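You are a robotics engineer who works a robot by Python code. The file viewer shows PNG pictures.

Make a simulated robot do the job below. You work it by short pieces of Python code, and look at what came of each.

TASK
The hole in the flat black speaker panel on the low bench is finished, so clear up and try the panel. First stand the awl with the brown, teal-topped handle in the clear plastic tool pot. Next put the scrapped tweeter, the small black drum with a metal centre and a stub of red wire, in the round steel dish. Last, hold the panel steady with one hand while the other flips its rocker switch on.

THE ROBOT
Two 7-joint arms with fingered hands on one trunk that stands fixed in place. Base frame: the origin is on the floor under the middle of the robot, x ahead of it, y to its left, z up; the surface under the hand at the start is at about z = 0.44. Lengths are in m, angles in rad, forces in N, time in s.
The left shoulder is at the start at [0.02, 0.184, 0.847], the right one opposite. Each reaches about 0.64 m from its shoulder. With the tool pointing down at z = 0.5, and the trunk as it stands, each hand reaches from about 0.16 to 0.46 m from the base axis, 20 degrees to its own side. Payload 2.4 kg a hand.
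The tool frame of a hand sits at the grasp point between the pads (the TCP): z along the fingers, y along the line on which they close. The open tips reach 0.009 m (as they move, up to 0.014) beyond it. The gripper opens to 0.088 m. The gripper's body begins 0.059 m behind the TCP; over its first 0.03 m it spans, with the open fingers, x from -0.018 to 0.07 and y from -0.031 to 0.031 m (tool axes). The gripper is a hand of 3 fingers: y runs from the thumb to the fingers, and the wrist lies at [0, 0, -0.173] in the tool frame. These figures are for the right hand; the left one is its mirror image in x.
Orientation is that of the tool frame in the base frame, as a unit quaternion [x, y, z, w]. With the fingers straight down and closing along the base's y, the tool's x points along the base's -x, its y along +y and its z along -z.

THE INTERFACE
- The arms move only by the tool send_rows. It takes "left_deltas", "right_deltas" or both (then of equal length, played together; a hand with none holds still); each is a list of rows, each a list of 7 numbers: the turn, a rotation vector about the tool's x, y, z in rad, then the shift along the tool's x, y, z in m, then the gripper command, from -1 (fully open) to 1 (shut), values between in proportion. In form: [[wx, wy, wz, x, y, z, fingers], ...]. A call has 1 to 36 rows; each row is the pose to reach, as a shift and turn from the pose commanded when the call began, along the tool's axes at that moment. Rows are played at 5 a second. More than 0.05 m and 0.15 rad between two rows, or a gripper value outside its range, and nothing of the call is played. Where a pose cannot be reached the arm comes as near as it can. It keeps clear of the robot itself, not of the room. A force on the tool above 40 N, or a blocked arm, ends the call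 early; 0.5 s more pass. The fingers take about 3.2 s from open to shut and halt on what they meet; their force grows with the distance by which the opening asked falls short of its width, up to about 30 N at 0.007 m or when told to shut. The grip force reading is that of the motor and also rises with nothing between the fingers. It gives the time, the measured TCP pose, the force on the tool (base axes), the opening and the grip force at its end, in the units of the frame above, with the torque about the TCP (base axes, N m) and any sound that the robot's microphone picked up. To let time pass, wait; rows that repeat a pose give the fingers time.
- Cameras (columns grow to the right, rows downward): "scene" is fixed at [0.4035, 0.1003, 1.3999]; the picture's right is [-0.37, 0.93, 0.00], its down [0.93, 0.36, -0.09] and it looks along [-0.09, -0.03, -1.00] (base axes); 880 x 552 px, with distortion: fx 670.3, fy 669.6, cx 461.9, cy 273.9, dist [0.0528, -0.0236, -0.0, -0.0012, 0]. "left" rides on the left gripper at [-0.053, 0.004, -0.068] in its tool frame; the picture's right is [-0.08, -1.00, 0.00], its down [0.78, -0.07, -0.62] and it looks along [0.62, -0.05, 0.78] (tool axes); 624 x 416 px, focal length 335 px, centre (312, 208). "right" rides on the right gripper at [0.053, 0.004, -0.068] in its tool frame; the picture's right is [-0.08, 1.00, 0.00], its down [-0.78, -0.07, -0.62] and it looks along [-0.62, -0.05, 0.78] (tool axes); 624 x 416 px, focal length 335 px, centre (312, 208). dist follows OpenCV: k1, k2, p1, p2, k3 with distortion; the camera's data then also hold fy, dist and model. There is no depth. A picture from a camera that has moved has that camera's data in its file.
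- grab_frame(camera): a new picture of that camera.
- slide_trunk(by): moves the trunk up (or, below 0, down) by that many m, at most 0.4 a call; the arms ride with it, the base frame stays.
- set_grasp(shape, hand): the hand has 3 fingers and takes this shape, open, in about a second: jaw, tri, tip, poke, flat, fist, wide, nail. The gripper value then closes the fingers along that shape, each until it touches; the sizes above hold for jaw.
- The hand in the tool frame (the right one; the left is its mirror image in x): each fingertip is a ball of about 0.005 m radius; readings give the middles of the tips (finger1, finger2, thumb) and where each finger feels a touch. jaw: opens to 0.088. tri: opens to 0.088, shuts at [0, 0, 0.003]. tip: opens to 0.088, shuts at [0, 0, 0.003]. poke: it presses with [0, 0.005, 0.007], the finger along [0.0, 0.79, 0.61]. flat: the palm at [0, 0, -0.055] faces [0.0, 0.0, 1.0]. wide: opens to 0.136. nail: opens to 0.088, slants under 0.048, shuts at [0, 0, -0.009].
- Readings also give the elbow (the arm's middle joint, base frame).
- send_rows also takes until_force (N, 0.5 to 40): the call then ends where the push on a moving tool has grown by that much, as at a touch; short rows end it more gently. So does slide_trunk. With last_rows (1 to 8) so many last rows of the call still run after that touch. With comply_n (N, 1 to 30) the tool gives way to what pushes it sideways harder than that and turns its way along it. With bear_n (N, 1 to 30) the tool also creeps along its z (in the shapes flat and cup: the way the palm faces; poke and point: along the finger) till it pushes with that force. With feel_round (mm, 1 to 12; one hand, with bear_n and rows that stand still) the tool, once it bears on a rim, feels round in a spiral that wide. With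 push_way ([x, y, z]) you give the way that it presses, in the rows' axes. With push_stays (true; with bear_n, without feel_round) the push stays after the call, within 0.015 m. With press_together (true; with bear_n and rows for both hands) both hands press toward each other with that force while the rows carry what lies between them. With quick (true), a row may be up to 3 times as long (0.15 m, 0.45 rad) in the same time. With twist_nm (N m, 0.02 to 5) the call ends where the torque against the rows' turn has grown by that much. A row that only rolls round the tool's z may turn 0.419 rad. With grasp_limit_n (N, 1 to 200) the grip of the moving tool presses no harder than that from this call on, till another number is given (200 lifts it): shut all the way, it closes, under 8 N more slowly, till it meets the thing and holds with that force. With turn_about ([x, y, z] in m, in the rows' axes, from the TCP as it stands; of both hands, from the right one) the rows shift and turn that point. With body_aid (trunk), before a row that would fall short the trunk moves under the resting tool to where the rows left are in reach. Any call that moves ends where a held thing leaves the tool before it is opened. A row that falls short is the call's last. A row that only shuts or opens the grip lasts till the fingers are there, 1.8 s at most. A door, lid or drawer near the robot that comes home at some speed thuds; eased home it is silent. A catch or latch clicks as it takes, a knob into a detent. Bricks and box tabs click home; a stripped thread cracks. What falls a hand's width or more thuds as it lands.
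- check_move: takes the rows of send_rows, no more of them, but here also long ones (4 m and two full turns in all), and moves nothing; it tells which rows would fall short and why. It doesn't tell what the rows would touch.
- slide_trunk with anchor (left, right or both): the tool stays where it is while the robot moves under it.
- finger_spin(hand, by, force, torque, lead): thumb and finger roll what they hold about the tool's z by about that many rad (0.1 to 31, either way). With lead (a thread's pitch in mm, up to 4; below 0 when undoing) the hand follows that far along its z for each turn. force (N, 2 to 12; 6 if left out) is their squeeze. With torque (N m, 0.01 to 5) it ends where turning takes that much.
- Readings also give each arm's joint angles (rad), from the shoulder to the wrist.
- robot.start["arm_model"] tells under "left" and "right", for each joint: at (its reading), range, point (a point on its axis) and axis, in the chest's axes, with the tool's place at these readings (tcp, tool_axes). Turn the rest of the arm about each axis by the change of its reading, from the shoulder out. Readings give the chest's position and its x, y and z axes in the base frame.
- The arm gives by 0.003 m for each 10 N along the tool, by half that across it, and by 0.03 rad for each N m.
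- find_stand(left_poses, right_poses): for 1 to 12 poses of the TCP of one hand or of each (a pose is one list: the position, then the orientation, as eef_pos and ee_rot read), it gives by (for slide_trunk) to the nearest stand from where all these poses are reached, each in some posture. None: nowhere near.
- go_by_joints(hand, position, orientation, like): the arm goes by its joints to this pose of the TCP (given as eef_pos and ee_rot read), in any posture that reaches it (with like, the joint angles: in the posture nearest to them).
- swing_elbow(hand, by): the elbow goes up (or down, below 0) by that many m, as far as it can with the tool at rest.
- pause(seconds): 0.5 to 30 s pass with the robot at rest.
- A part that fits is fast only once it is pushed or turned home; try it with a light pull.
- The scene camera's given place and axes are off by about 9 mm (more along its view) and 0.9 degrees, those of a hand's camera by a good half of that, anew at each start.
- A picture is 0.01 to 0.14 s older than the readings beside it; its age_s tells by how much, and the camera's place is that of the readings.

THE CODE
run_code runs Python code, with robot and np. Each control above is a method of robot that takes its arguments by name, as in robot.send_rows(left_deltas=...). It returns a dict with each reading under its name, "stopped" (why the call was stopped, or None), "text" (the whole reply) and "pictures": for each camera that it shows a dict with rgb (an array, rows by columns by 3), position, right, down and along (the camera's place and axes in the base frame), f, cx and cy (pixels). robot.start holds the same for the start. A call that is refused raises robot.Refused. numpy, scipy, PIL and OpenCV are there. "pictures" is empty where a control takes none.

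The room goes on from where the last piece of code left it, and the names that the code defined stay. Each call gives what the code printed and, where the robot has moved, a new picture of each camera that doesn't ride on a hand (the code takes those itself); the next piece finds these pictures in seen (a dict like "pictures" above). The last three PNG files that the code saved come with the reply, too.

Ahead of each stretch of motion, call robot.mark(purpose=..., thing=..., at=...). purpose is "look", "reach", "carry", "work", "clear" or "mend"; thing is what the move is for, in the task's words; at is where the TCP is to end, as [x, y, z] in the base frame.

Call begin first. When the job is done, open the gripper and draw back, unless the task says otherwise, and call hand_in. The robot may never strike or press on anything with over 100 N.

Request:
begin()

```text
The code runs in /workdir/runs/start0.
time_s: 0.0
left_eef_pos: [0.2976, 0.2487, 0.7236]
left_ee_rot: [0.0, 1.0, 0.0, 0.0]
left_force: [-1.0, 0.7, 0.1]
left_torque: [-0.03, -0.01, 0.01]
left_grip_width: 0.088
left_grip_force: 0.0
left_shape: jaw
left_fingertips: [[-0.0084, 0.0487, 0.0029], [0.0079, 0.0488, 0.003], [0.0001, -0.0501, 0.0034]]
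left_joint angles: [2.601, -0.22, -0.452, 2.018, 0.588, -0.787, 0.829]
left_elbow: [0.1635, 0.1441, 1.0381]
right_eef_pos: [0.3226, -0.0477, 0.818]
right_ee_rot: [-0.001, 1.0, 0.0, 0.0]
right_force: [-0.1, 0.0, -0.1]
right_torque: [0.03, 0.01, -0.01]
right_grip_width: 0.0881
right_grip_force: 0.0
right_shape: jaw
right_fingertips: [[0.0081, 0.0485, 0.0039], [-0.0076, 0.0489, 0.0037], [-0.0006, -0.0505, 0.0031]]
right_joint angles: [2.635, 0.058, 0.668, 1.574, -0.37, -1.21, -0.848]
right_elbow: [0.154, -0.1828, 1.0465]
trunk travel left (down, up): [-0.06, 0.77]
chest position: [-0.0009, 0.0002, 0.8459]
chest axes: [[1.0, -0.0002, -0.0002], [0.0002, 1.0, 0.0], [0.0002, 0.0, 1.0]]
at 0 s; pictures: scene
```

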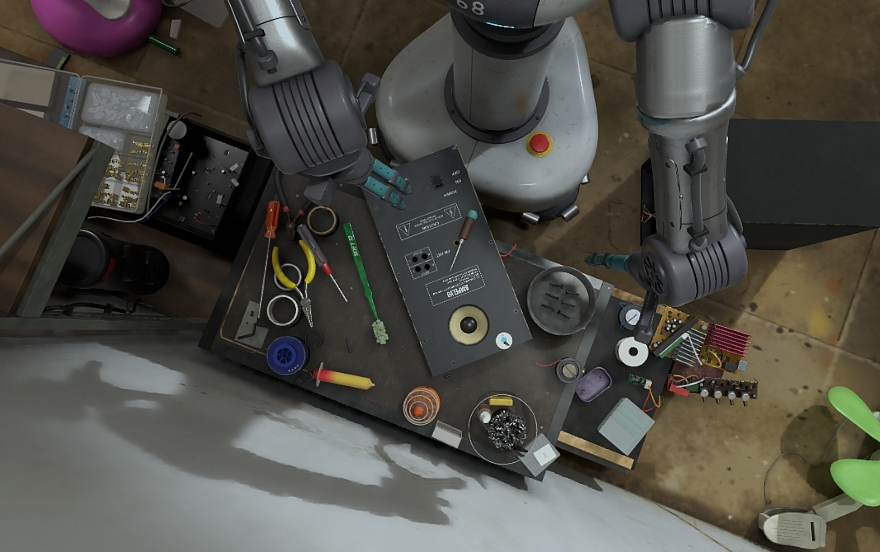

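```python
from PIL import Image
import cv2, json
print(robot.start.keys())
print(robot.start['text'])
P={}
for c in ['scene','left','right']:
    r=robot.grab_frame(camera=c)
    P[c]=r['pictures'][c]
    print(c,{k:v for k,v in P[c].items() if k!='rgb'})
im=Image.fromarray(P['scene']['rgb'])
im.crop((340,120,700,490)).resize((1440,1480),Image.LANCZOS).save('s.png')
Image.fromarray(P['left']['rgb']).resize((1248,832),Image.LANCZOS).save('l.png')
Image.fromarray(P['right']['rgb']).resize((1248,832),Image.LANCZOS).save('r.png')
print(robot.start['arm_model'])
```

```text
dict_keys(['stopped', 'text', 'time_s', 'left_eef_pos', 'left_ee_rot', 'left_force', 'left_torque', 'left_grip_width', 'left_grip_force', 'left_shape', 'left_fingertips', 'left_joint angles', 'left_elbow', 'right_eef_pos', 'right_ee_rot', 'right_force', 'right_torque', 'right_grip_width', 'right_grip_force', 'right_shape', 'right_fingertips', 'right_joint angles', 'right_elbow', 'trunk travel left (down, up)', 'chest position', 'chest axes', 'pictures', 'arm_model'])
time_s: 0.0
left_eef_pos: [0.2976, 0.2487, 0.7236]
left_ee_rot: [0.0, 1.0, 0.0, 0.0]
left_force: [-1.0, 0.7, 0.1]
left_torque: [-0.03, -0.01, 0.01]
left_grip_width: 0.088
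left_grip_force: 0.0
left_shape: jaw
left_fingertips: [[-0.0084, 0.0487, 0.0029], [0.0079, 0.0488, 0.003], [0.0001, -0.0501, 0.0034]]
left_joint angles: [2.601, -0.22, -0.452, 2.018, 0.588, -0.787, 0.829]
left_elbow: [0.1635, 0.1441, 1.0381]
right_eef_pos: [0.3226, -0.0477, 0.818]
right_ee_rot: [-0.001, 1.0, 0.0, 0.0]
right_force: [-0.1, 0.0, -0.1]
right_torque: [0.03, 0.01, -0.01]
right_grip_width: 0.0881
right_grip_force: 0.0
right_shape: jaw
right_fingertips: [[0.0081, 0.0485, 0.0039], [-0.0076, 0.0489, 0.0037], [-0.0006, -0.0505, 0.0031]]
right_joint angles: [2.635, 0.058, 0.668, 1.574, -0.37, -1.21, -0.848]
right_elbow: [0.154, -0.1828, 1.0465]
trunk travel left (down, up): [-0.06, 0.77]
chest position: [-0.0009, 0.0002, 0.8459]
chest axes: [[1.0, -0.0002, -0.0002], [0.0002, 1.0, 0.0], [0.0002, 0.0, 1.0]]
scene {'position': array([0.4035, 0.1003, 1.3999]), 'right': array([-0.3658,  0.9307,  0.    ]), 'down': array([ 0.9265,  0.3641, -0.0944]), 'along': array([-0.0879, -0.0345, -0.9955]), 'f': 670.3, 'cx': 461.9, 'cy': 273.9, 'fy': 669.6, 'dist': array([ 0.0528, -0.0236, -0.    , -0.0012,  0.    ]), 'model': 'radial', 'age_s': 0.052}
left {'position': array([0.3516, 0.2526, 0.7931]), 'right': array([ 8.330e-02, -9.965e-01,  5.000e-04]), 'down': array([-0.7806, -0.065 ,  0.6216]), 'along': array([-0.6195, -0.0522, -0.7833]), 'f': 334.7, 'cx': 312.0, 'cy': 208.0, 'age_s': 0.044}
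right {'position': array([ 0.27  , -0.0418,  0.8853]), 'right': array([0.0857, 0.9963, 0.0012]), 'down': array([ 0.7811, -0.068 ,  0.6207]), 'along': array([ 0.6185, -0.0523, -0.784 ]), 'f': 334.7, 'cx': 312.0, 'cy': 208.0, 'age_s': 0.034}
{'left': {'at': [2.60141, -0.21939, -0.45187, 2.0183, 0.58748, -0.78714, 0.82903], 'range': [[-1.15192, 2.96706], [-0.40143, 2.56563], [-2.56563, 2.56563], [0.03491, 2.51327], [-2.86234, 2.86234], [-2.00713, 2.00713], [-3.00197, 3.00197]], 'point': [[0.0198, 0.1232, 0.0002], [0.0198, 0.1843, 0.0002], [0.0558, 0.1687, 0.0603], [0.1613, 0.1434, 0.1905], [0.2194, 0.1769, 0.1561], [0.2978, 0.2487, 0.0501], [0.2979, 0.2487, -0.0049]], 'axis': [[0.0, -1.0, 0.0], [-0.8577, 0.0, 0.5141], [-0.5018, 0.2176, -0.8372], [-0.2739, 0.8781, 0.3924], [-0.5225, -0.4784, 0.7058], [0.6755, -0.7374, 0.0003], [-0.0003, 0.0001, 1.0]], 'slides': [False, False, False, False, False, False, False], 'tcp': [0.2979, 0.2487, -0.123], 'tool_axes': [[-1.0, 0.0001, -0.0003], [0.0001, 1.0, -0.0001], [0.0003, -0.0001, -1.0]]}, 'right': {'at': [2.63615, 0.0569, 0.66811, 1.57446, -0.37036, -1.21021, -0.8491], 'range': [[-1.15192, 2.96706], [-0.40143, 2.56563], [-2.56563, 2.56563], [0.03491, 2.51327], [-2.86234, 2.86234], [-2.00713, 2.00713], [-3.00197, 3.00197]], 'point': [[0.0198, -0.1232, 0.0002], [0.0198, -0.1843, 0.0002], [0.0545, -0.1884, 0.0629], [0.1538, -0.1817, 0.2001], [0.2162, -0.1394, 0.198], [0.3216, -0.0466, 0.1451], [0.3216, -0.0465, 0.0901]], 'axis': [[0.0, -1.0, 0.0], [0.8751, 0.0, -0.484], [0.4832, -0.0569, 0.8736], [-0.5205, 0.7837, 0.3389], [0.7022, 0.6187, -0.3524], [0.6611, -0.7503, -0.0002], [0.0002, 0.0004, -1.0]], 'slides': [False, False, False, False, False, False, False], 'tcp': [0.3216, -0.0465, -0.028], 'tool_axes': [[-1.0, -0.0005, -0.0002],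 [-0.0005, 1.0, 0.0004], [0.0002, 0.0004, -1.0]]}}
at 0 s; pictures: s.png, l.png, r.png
```

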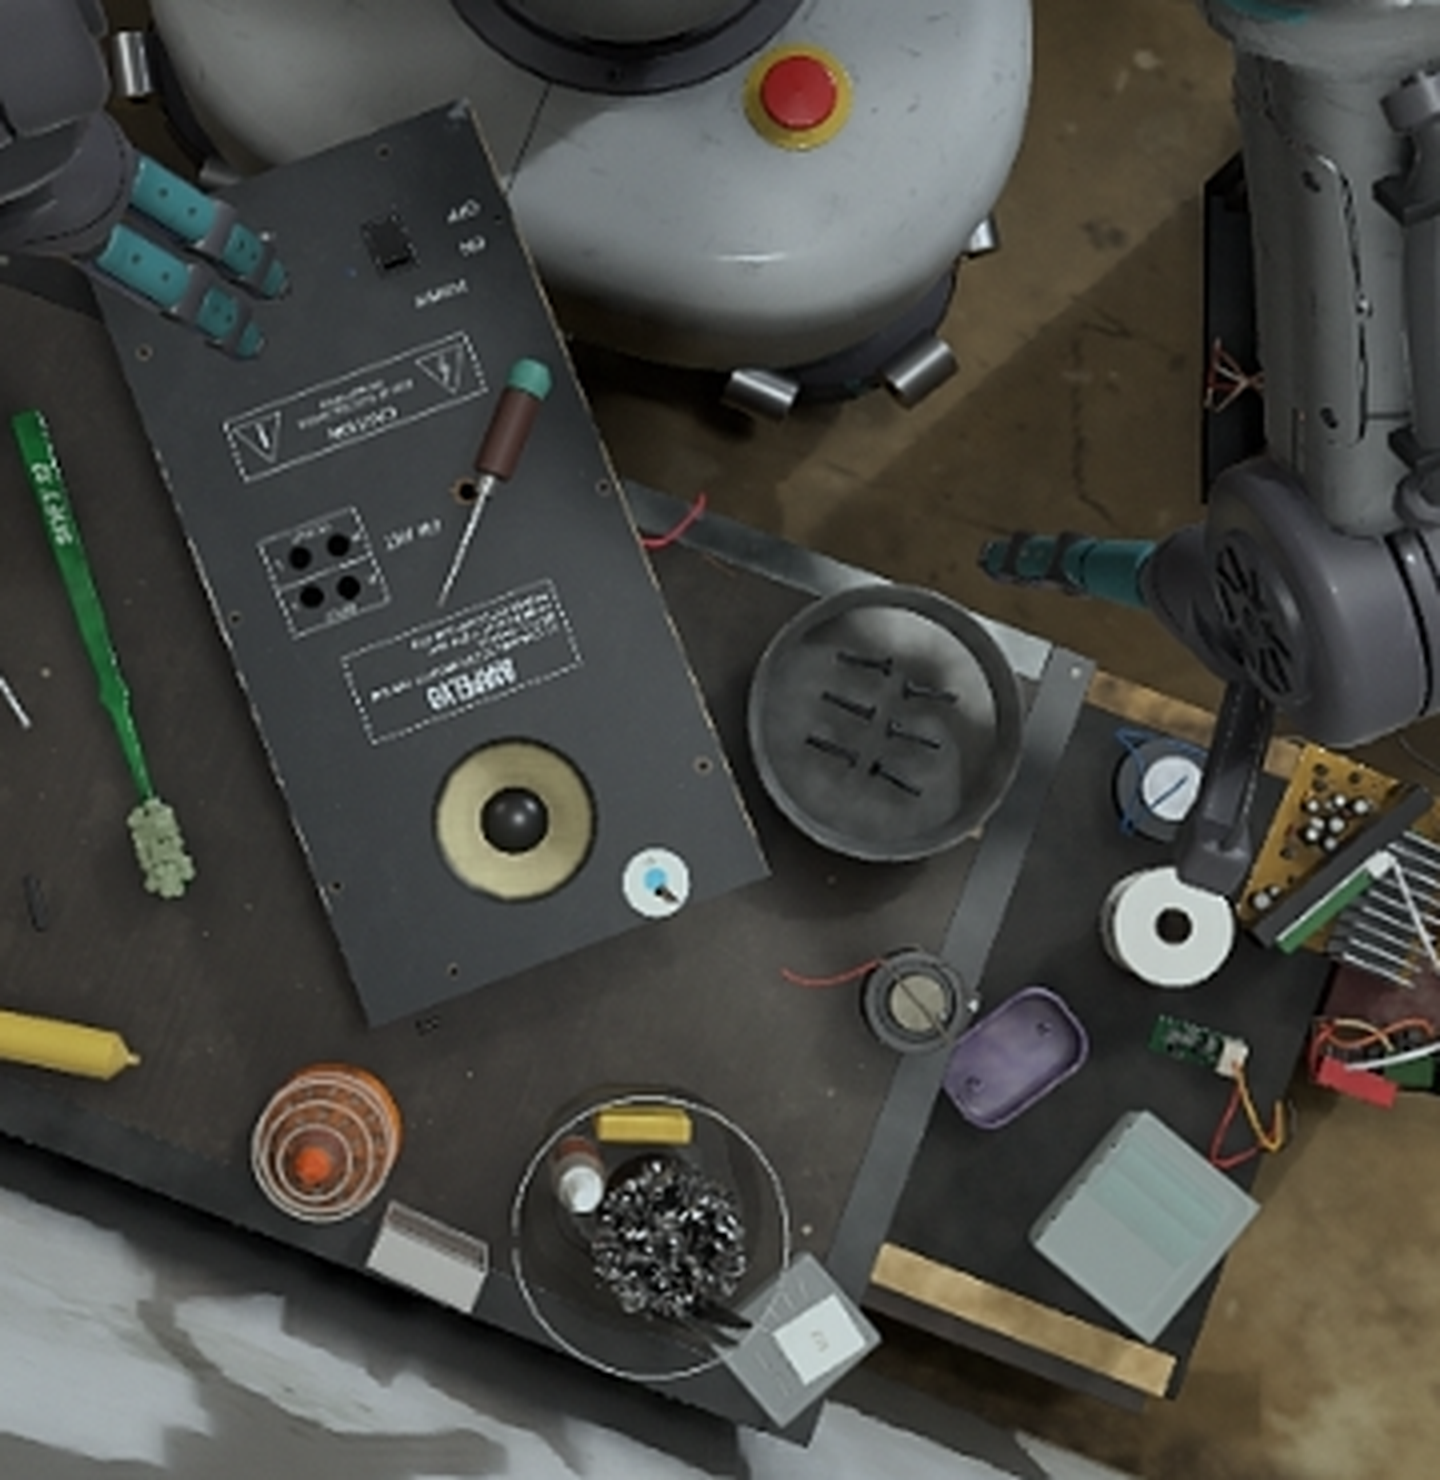

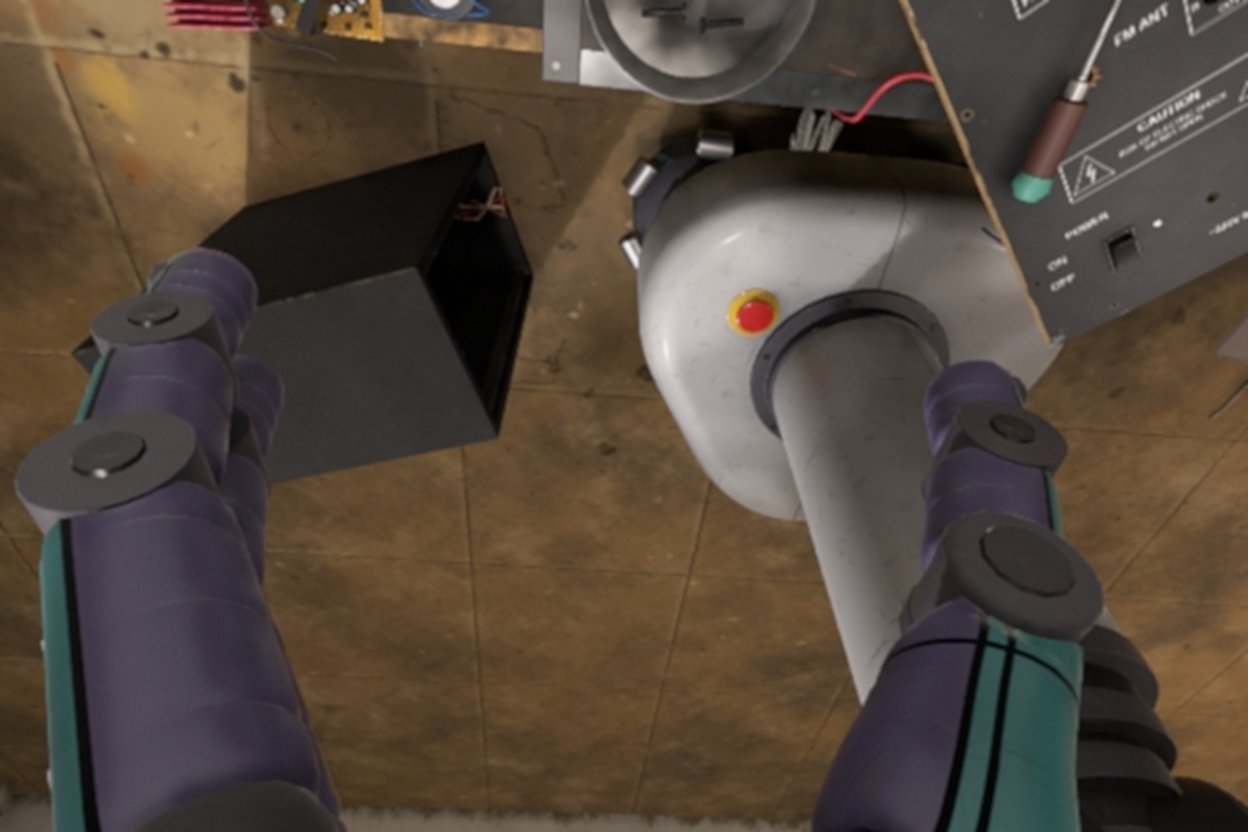

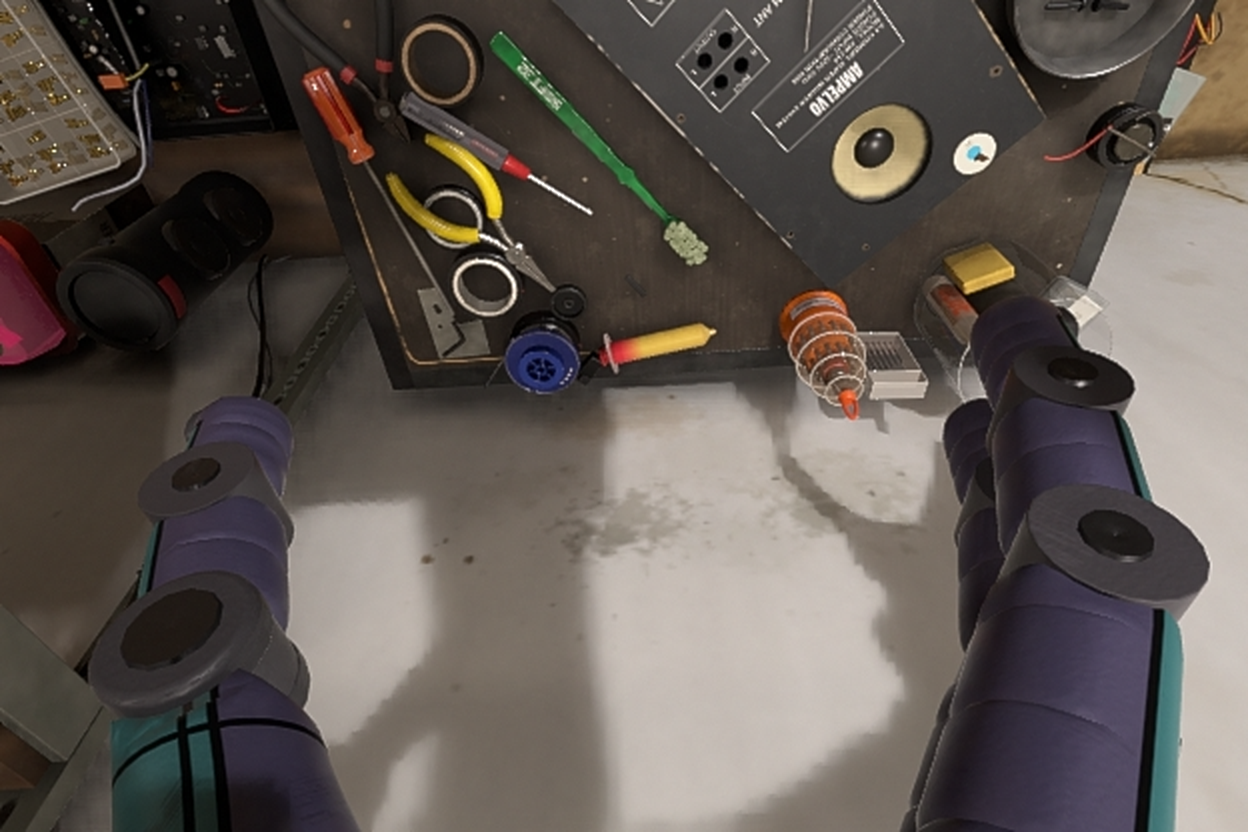

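```python
from scipy.spatial.transform import Rotation as Rot
def ray(p,u,v):
    fx=p['f'];fy=p.get('fy',fx)
    if 'dist' in p and p['dist'] is not None:
        K=np.array([[fx,0,p['cx']],[0,fy,p['cy']],[0,0,1.]])
        x,y=cv2.undistortPoints(np.array([[[u,v]]],float),K,np.array(p['dist'],float))[0,0]
    else:
        x,y=(u-p['cx'])/fx,(v-p['cy'])/fy
    d=np.array(p['right'])*x+np.array(p['down'])*y+np.array(p['along'])
    return np.array(p['position'],float),d/np.linalg.norm(d)
def onz(p,u,v,z):
    o,d=ray(p,u,v);return o+d*(z-o[2])/d[2]
def proj(p,X):
    d=np.array(X,float)-p['position']
    x,y,z=d@p['right'],d@p['down'],d@p['along']
    x/=z;y/=z
    fx=p['f'];fy=p.get('fy',fx)
    if 'dist' in p and p['dist'] is not None:
        k1,k2,p1,p2,k3=p['dist'];r2=x*x+y*y
        k=1+k1*r2+k2*r2*r2+k3*r2**3
        x,y=x*k+2*p1*x*y+p2*(r2+2*x*x),y*k+p1*(r2+2*y*y)+2*p2*x*y
    return np.array([fx*x+p['cx'],fy*y+p['cy']])
def tri(*obs):
    A=np.zeros((3,3));b=np.zeros(3);rs=[]
    for p,u,v in obs:
        o,d=ray(p,u,v);M=np.eye(3)-np.outer(d,d);A+=M;b+=M@o;rs.append((o,M))
    X=np.linalg.solve(A,b)
    return X.round(4),[round(float(np.linalg.norm(M@(X-o))),4) for o,M in rs]
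def crop(p,box,s,name,grid=True,gain=1.0):
    a=np.array(Image.fromarray(p['rgb']).crop(box).resize(((box[2]-box[0])*s,(box[3]-box[1])*s),Image.BICUBIC))
    if gain!=1: a=(255*(a/255.)**(1/gain)).astype(np.uint8)
    a=np.ascontiguousarray(a)
    if grid:
        st=10 if s>=6 else 20
        for u in range((box[0]//st+1)*st,box[2],st):
            x=int((u-box[0]+.5)*s);cv2.line(a,(x,0),(x,8),(255,255,0),1);cv2.putText(a,str(u),(x-12,20),0,.4,(255,255,0),1)
        for v in range((box[1]//st+1)*st,box[3],st):
            y=int((v-box[1]+.5)*s);cv2.line(a,(0,y),(8,y),(255,255,0),1);cv2.putText(a,str(v),(10,y+4),0,.4,(255,255,0),1)
    Image.fromarray(a).save(name)
np.set_printoptions(precision=4,suppress=True)
P0=dict(P)
crop(P['scene'],(450,340,620,490),8,'a.png',gain=1.3)
crop(P['right'],(430,30,610,230),6,'b.png',gain=1.3)
crop(P['scene'],(400,150,530,280),10,'c.png',gain=1.5)
```

```text
at 0 s; pictures: a.png, b.png, c.png
```

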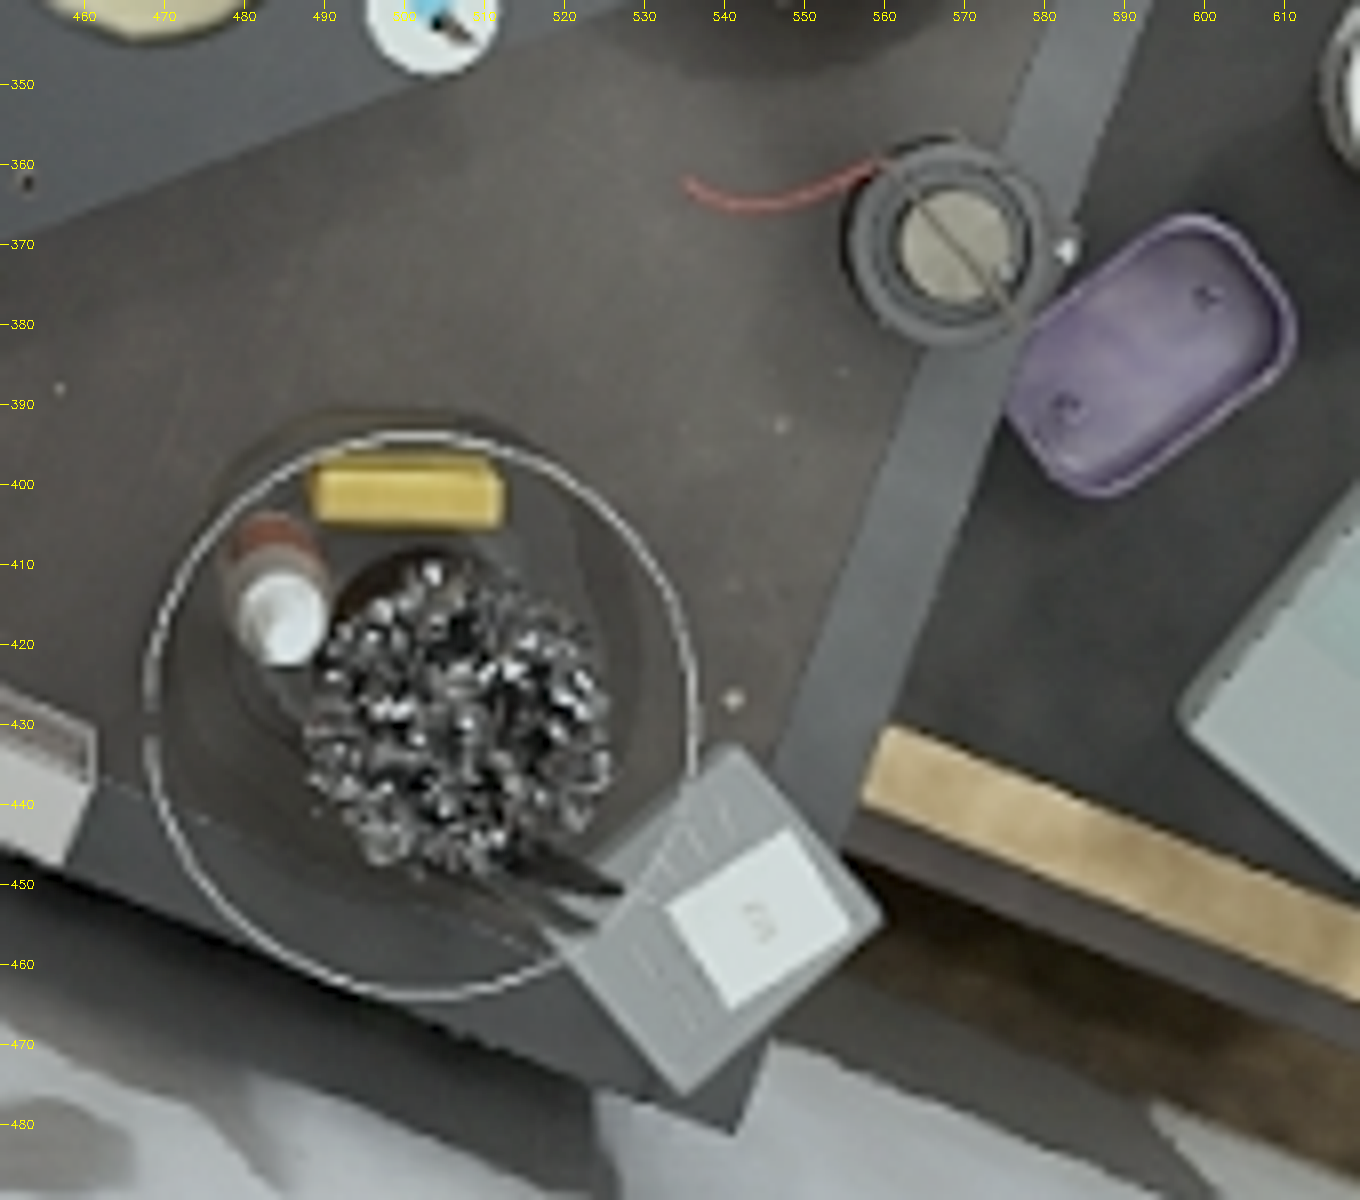

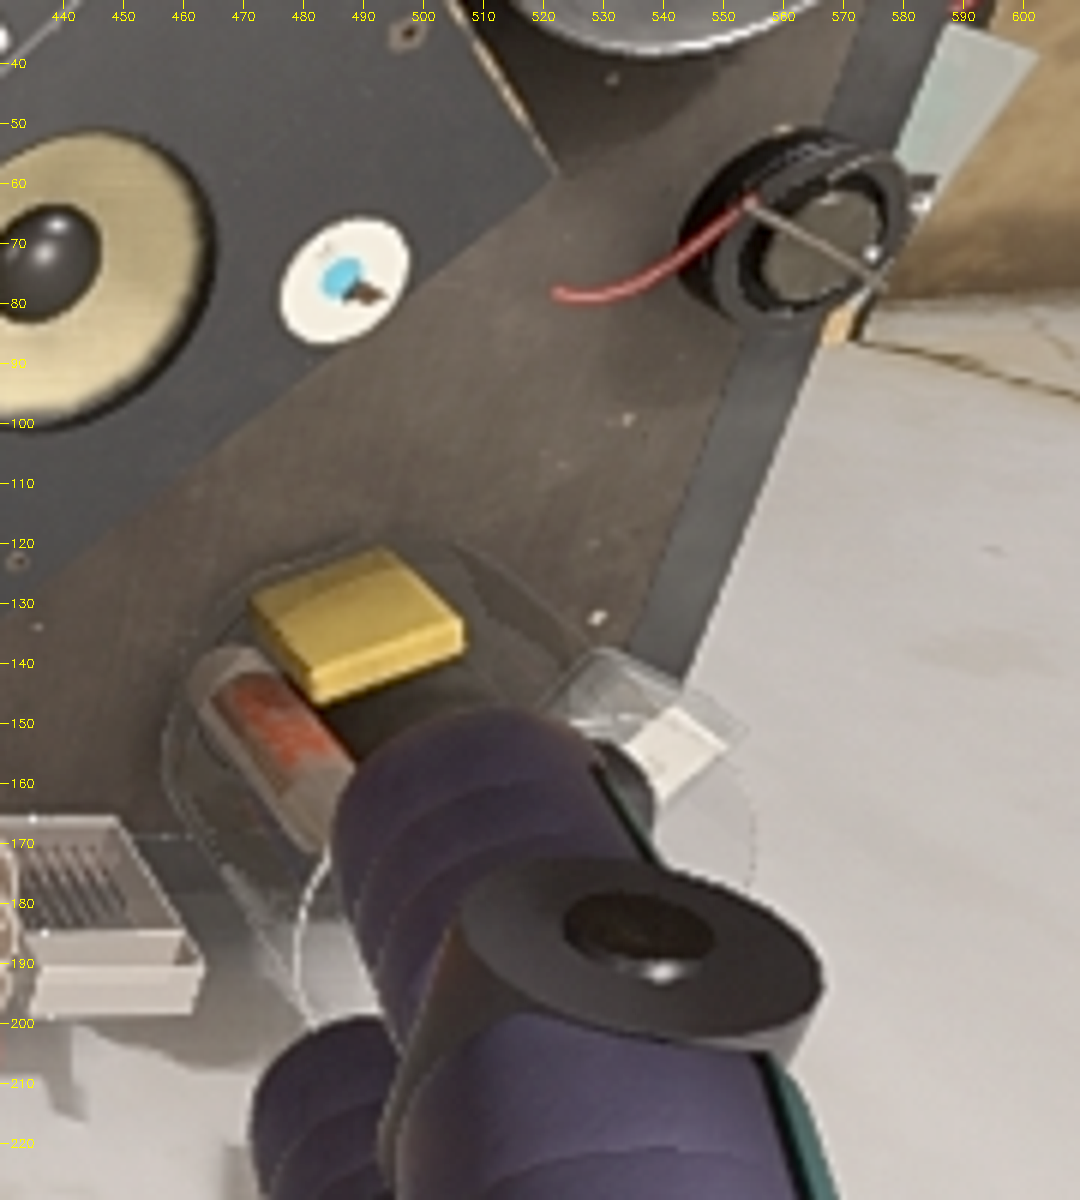

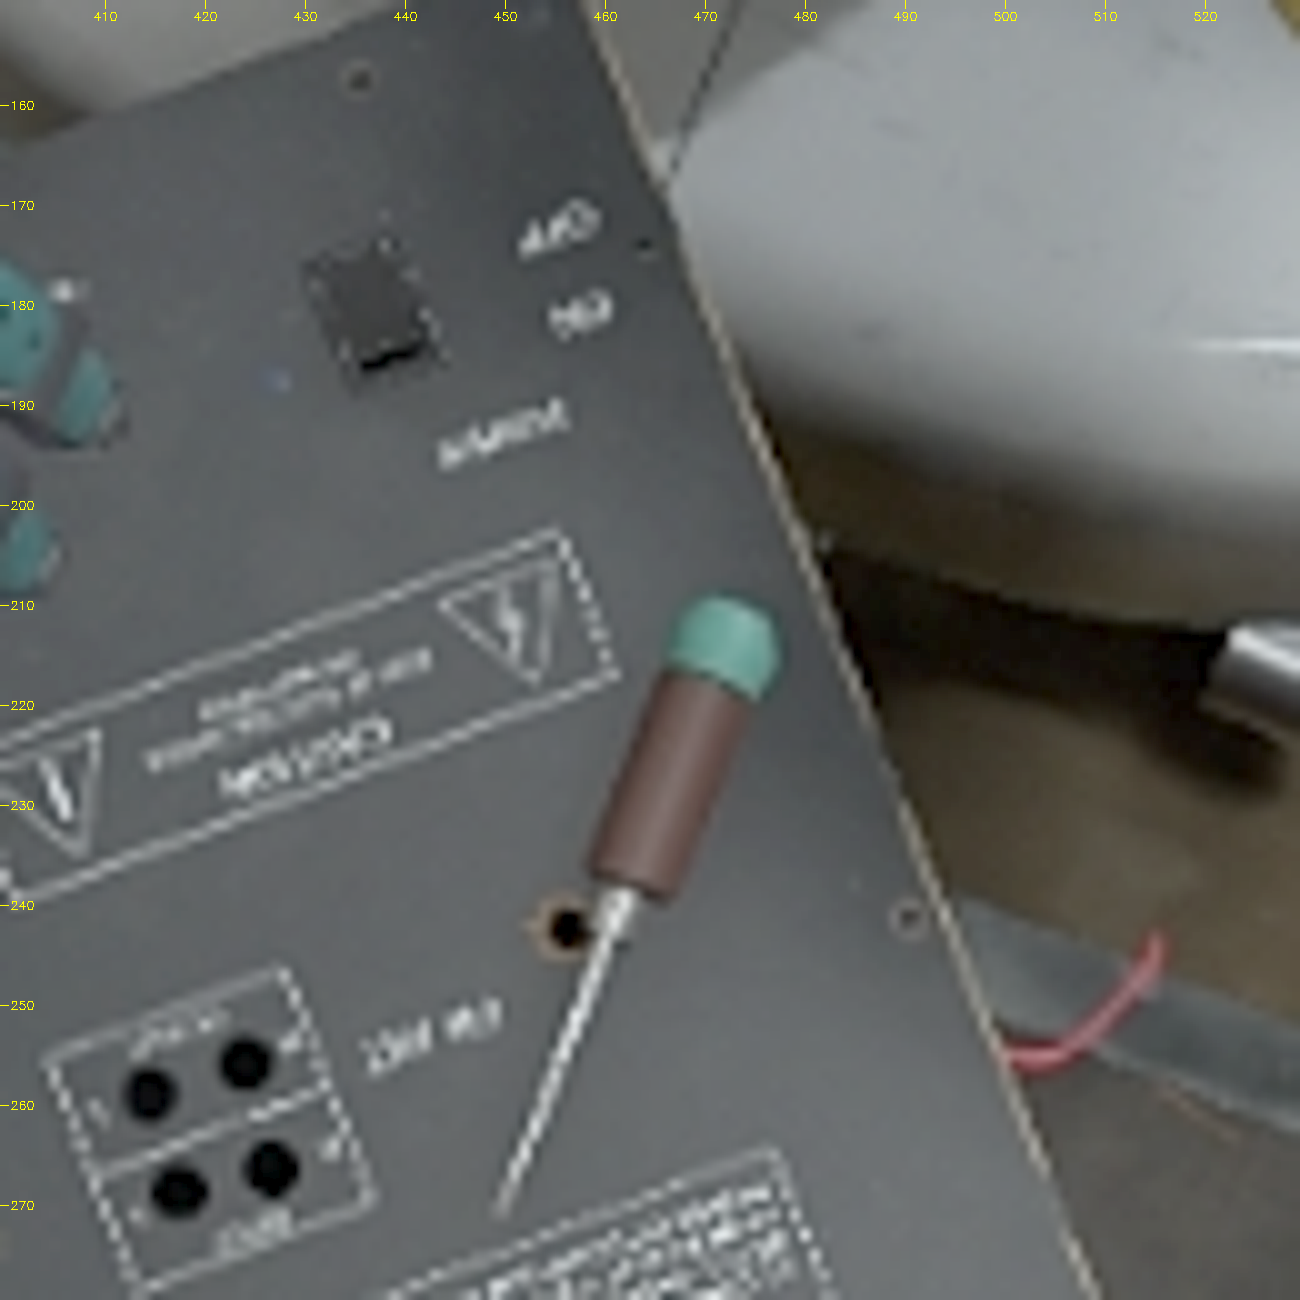

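```python
crop(P['left'],(440,0,624,190),7,'a.png',gain=1.3)
crop(P['right'],(300,0,540,160),6,'b.png',gain=1.3)
crop(P['scene'],(370,230,610,390),6,'c.png',gain=1.5)
```

```text
at 0 s; pictures: a.png, b.png, c.png
```

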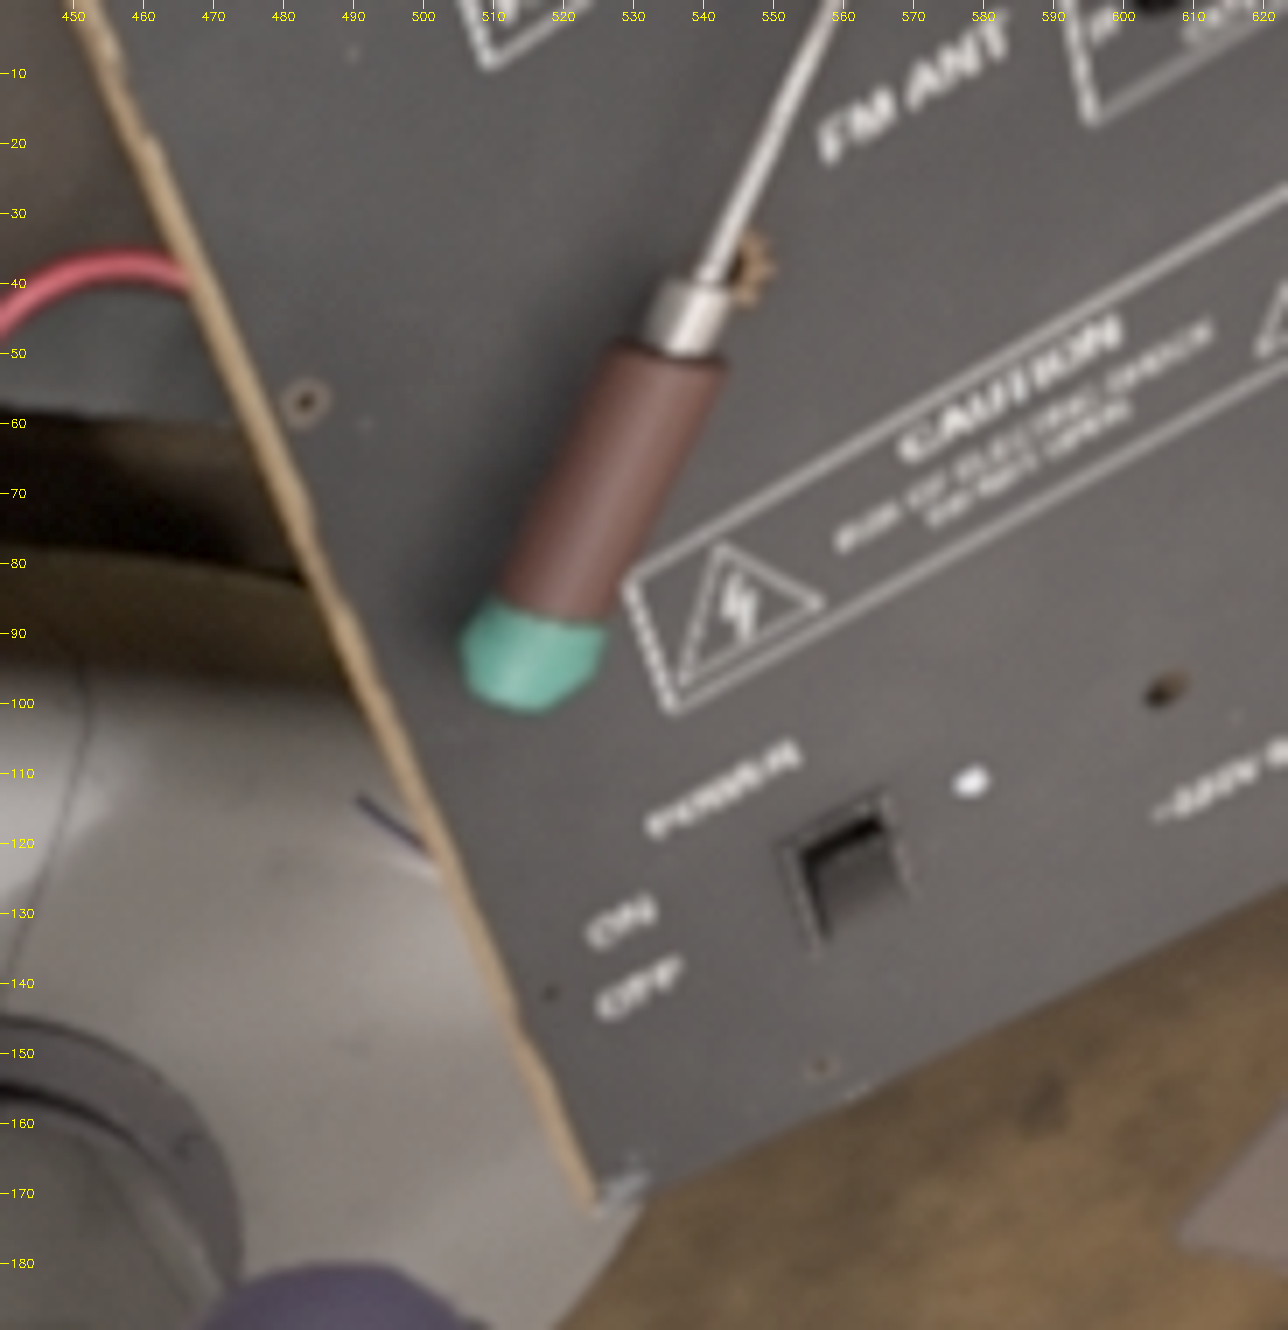

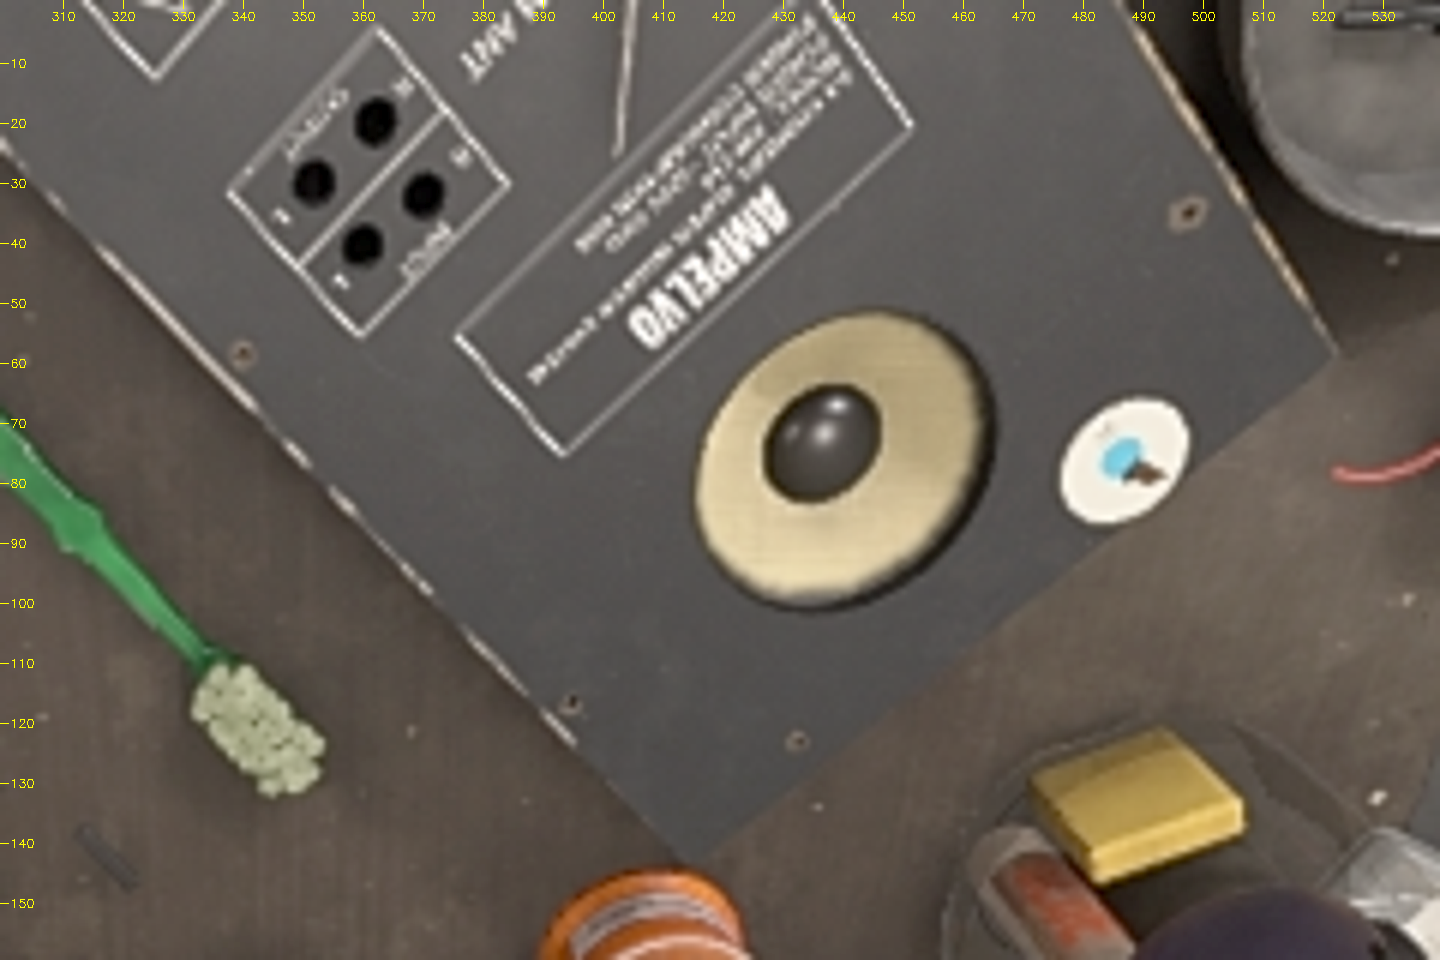

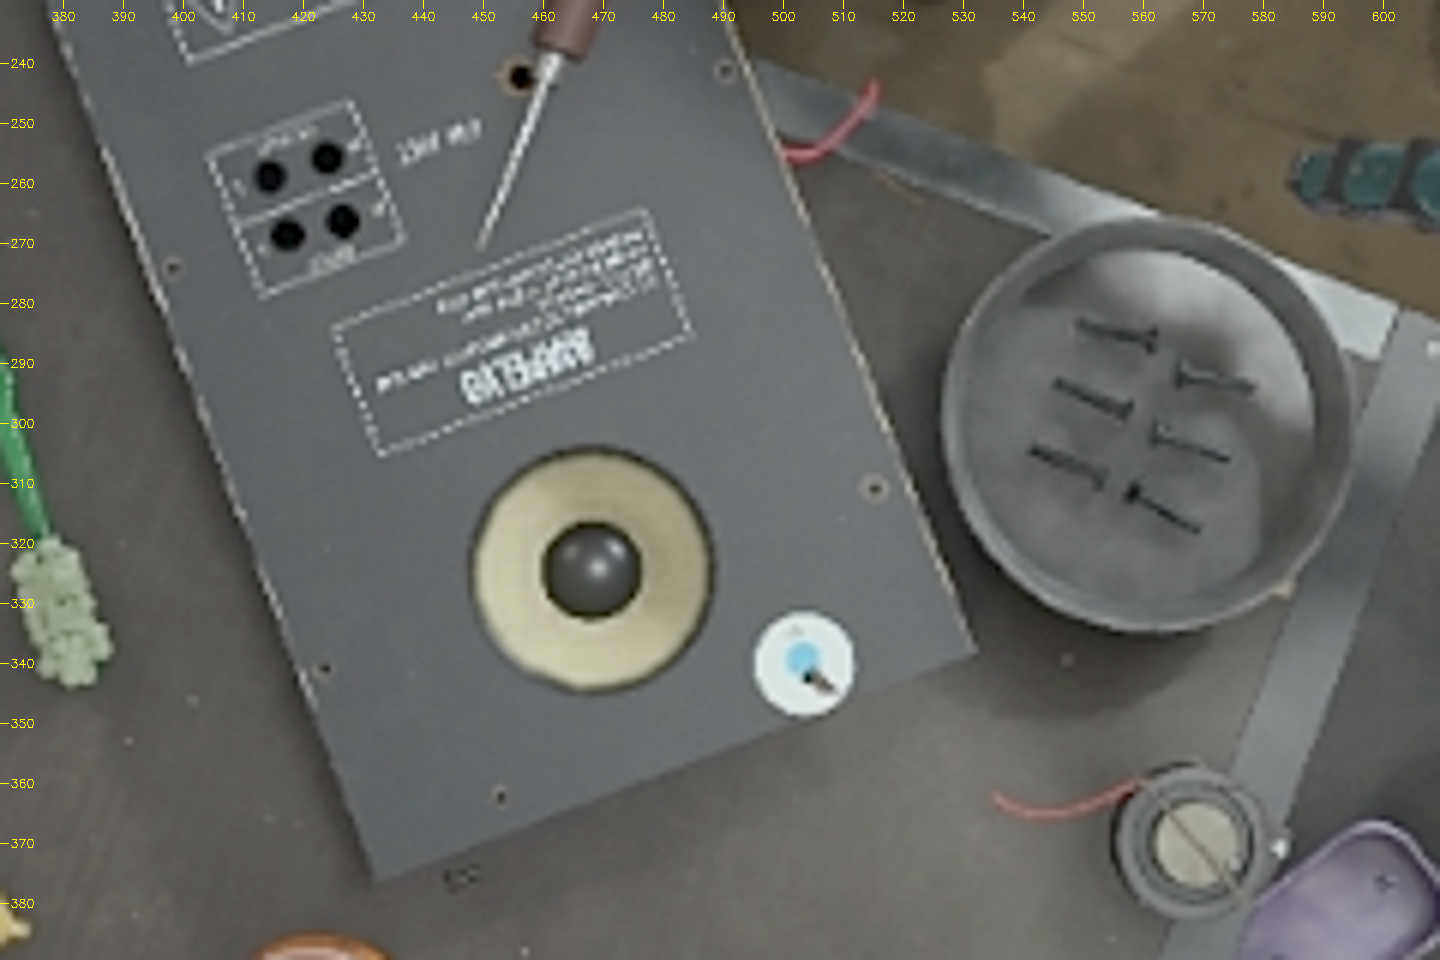

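```python
def C(box0,s): return lambda x,y:(box0[0]+x/s-.5,box0[1]+y/s-.5)
c6=C((370,230),6);c10=C((400,150),10);l7=C((440,0),7);r6=C((300,0),6);c8=C((450,340),8);r6b=C((430,30),6)
c4=C((340,120),4);h2=C((0,0),2)
PIC={'S':('scene',P0['scene']),'L0':('left',P0['left']),'R0':('right',P0['right'])}
OBS={
'labA':{'S':c6(647,208),'L0':l7(488,68)},
'labB':{'S':c6(693,338),'R0':r6(912,126)},
'labC':{'S':c6(381,455),'R0':r6(563,455)},
'labD':{'S':c6(332,326),'R0':r6(456,339)},
'ioTR':{'S':c6(351,100),'R0':r6(377,27),'L0':l7(1092,124)},
'ioTL':{'S':c6(207,156),'R0':r6(228,193)},
'ioBL':{'S':c6(261,297),'R0':r6(360,336)},
'ioBR':{'S':c6(405,241),'R0':r6(510,184)},
'cauBL':{'S':c6(189,63),'R0':r6(157,79)},
'h1':{'S':c6(725,70),'L0':l7(305,402)},
'h2':{'S':c6(875,488),'R0':r6(1188,213)},
'h3':{'S':c6(172,266),'R0':r6(243,353)},
'h4':{'S':c6(324,668),'R0':r6(571,702)},
'h5':{'S':c6(500,795),'R0':r6(797,741)},
'cauTR':{'S':c10(560,533),'L0':l7(673,712)},
'cauBR':{'S':c10(617,677),'L0':l7(627,584)},
'led':{'S':c10(276,378),'L0':l7(971,781)},
'h6':{'S':c10(360,79),'L0':l7(820,1066)},
'awltip':{'S':c10(499,1217),'R0':r6(617,157)},
'awlcap':{'S':c10(726,648),'L0':l7(532,655)},
'awlferr':{'S':c10(620,905),'L0':l7(688,315)},
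'speck1':{'S':c8(733,699),'R0':r6b(598,617)},
'speck2':{'S':c8(781,425),'R0':r6b(628,419)},
'speck3':{'S':c8(60,388),'R0':r6b(38,626)},
'twc':{'S':c8(956,246),'R0':r6b(820,245)},
'wireend':{'S':c8(682,180),'R0':r6b(553,291)},
'yel1':{'S':c8(500,475),'R0':r6b(460,618)},
'yel2':{'S':c8(318,472),'R0':r6b(312,672)},
'rivet':{'S':c4(1075,672),'L0':h2(556,66)},
'estop':{'S':c4(799,92),'L0':h2(755,316)},
}
for k,o in OBS.items():
    print(k,*tri(*[(PIC[n][1],*uv) for n,uv in o.items()]))
```

```text
labA [0.3113 0.0835 0.4707] [0.0104, 0.0104]
labB [0.3355 0.0983 0.5066] [0.0091, 0.0091]
labC [0.3833 0.0427 0.5153] [0.0084, 0.0084]
labD [0.3609 0.0224 0.5197] [0.0084, 0.0084]
ioTR [0.3168 0.0098 0.4766] [0.0136, 0.0083, 0.0064]
ioTL [ 0.3354 -0.0162  0.5235] [0.0075, 0.0075]
ioBL [0.3599 0.0058 0.5189] [0.0077, 0.0077]
ioBR [0.3379 0.0306 0.5163] [0.0084, 0.0084]
cauBL [ 0.3179 -0.027   0.5266] [0.0073, 0.0073]
h1 [0.272  0.087  0.4612] [0.0094, 0.0094]
h2 [0.3525 0.148  0.5059] [0.0097, 0.0097]
h3 [ 0.3603 -0.0145  0.5235] [0.0075, 0.0075]
h4 [0.4307 0.0478 0.5148] [0.0086, 0.0086]
h5 [0.4434 0.0937 0.5115] [0.0092, 0.0092]
cauTR [0.2384 0.021  0.4661] [0.0081, 0.0081]
cauBR [0.2551 0.0364 0.4666] [0.0084, 0.0084]
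led [ 0.2334 -0.0239  0.4702] [0.0083, 0.0083]
h6 [ 0.1869 -0.0298  0.4663] [0.0071, 0.0071]
awltip [0.3345 0.0471 0.5191] [0.0086, 0.0086]
awlcap [0.2465 0.0492 0.4729] [0.0083, 0.0083]
awlferr [0.2882 0.0499 0.4757] [0.0101, 0.0101]
speck1 [0.4841 0.2371 0.4739] [0.0106, 0.0106]
speck2 [0.4387 0.2292 0.4734] [0.0104, 0.0104]
speck3 [0.475  0.1118 0.4785] [0.0092, 0.0092]
twc [0.4002 0.2445 0.4885] [0.0104, 0.0104]
wireend [0.4061 0.1978 0.4863] [0.01, 0.01]
yel1 [0.4609 0.1831 0.5139] [0.0101, 0.0101]
yel2 [0.4704 0.1553 0.5154] [0.0095, 0.0095]
rivet [0.242  0.2956 0.272 ] [0.0074, 0.0074]
estop [0.0294 0.0997 0.2168] [0.0037, 0.0037]
at 0 s; pictures: none, as the robot has not moved
```

```python
S0=robot.start
def tips(r,h):
    R=Rot.from_quat(r[h+'_ee_rot']);return np.array(r[h+'_eef_pos'])+R.apply(np.array(r[h+'_fingertips']))
for h in['left','right']:
    for t in tips(S0,h): print(h,t,proj(P0['scene'],t),proj(P0[h],t))
crop(P0['scene'],(360,150,430,220),14,'a.png',gain=1.5)
crop(P0['scene'],(570,225,650,295),14,'b.png',gain=1.5)
crop(P0['left'],(250,0,470,100),6,'c.png',gain=1.3)
```

```text
left [0.306  0.2974 0.7207] [679.4758 319.0996] [115.6161 158.0897]
left [0.2897 0.2975 0.7206] [685.0117 304.0937] [131.8845 209.207 ]
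left [0.2975 0.1986 0.7202] [589.9756 275.615 ] [488.4839 209.5253]
right [0.3144 0.0008 0.8141] [394.0998 202.2912] [502.5461 156.7718]
right [0.3301 0.0012 0.8143] [387.8808 218.7126] [489.0589 207.8193]
right [ 0.3233 -0.0982  0.8149] [286.2067 170.7716] [122.0514 214.5068]
at 0 s; pictures: a.png, b.png, c.png
```

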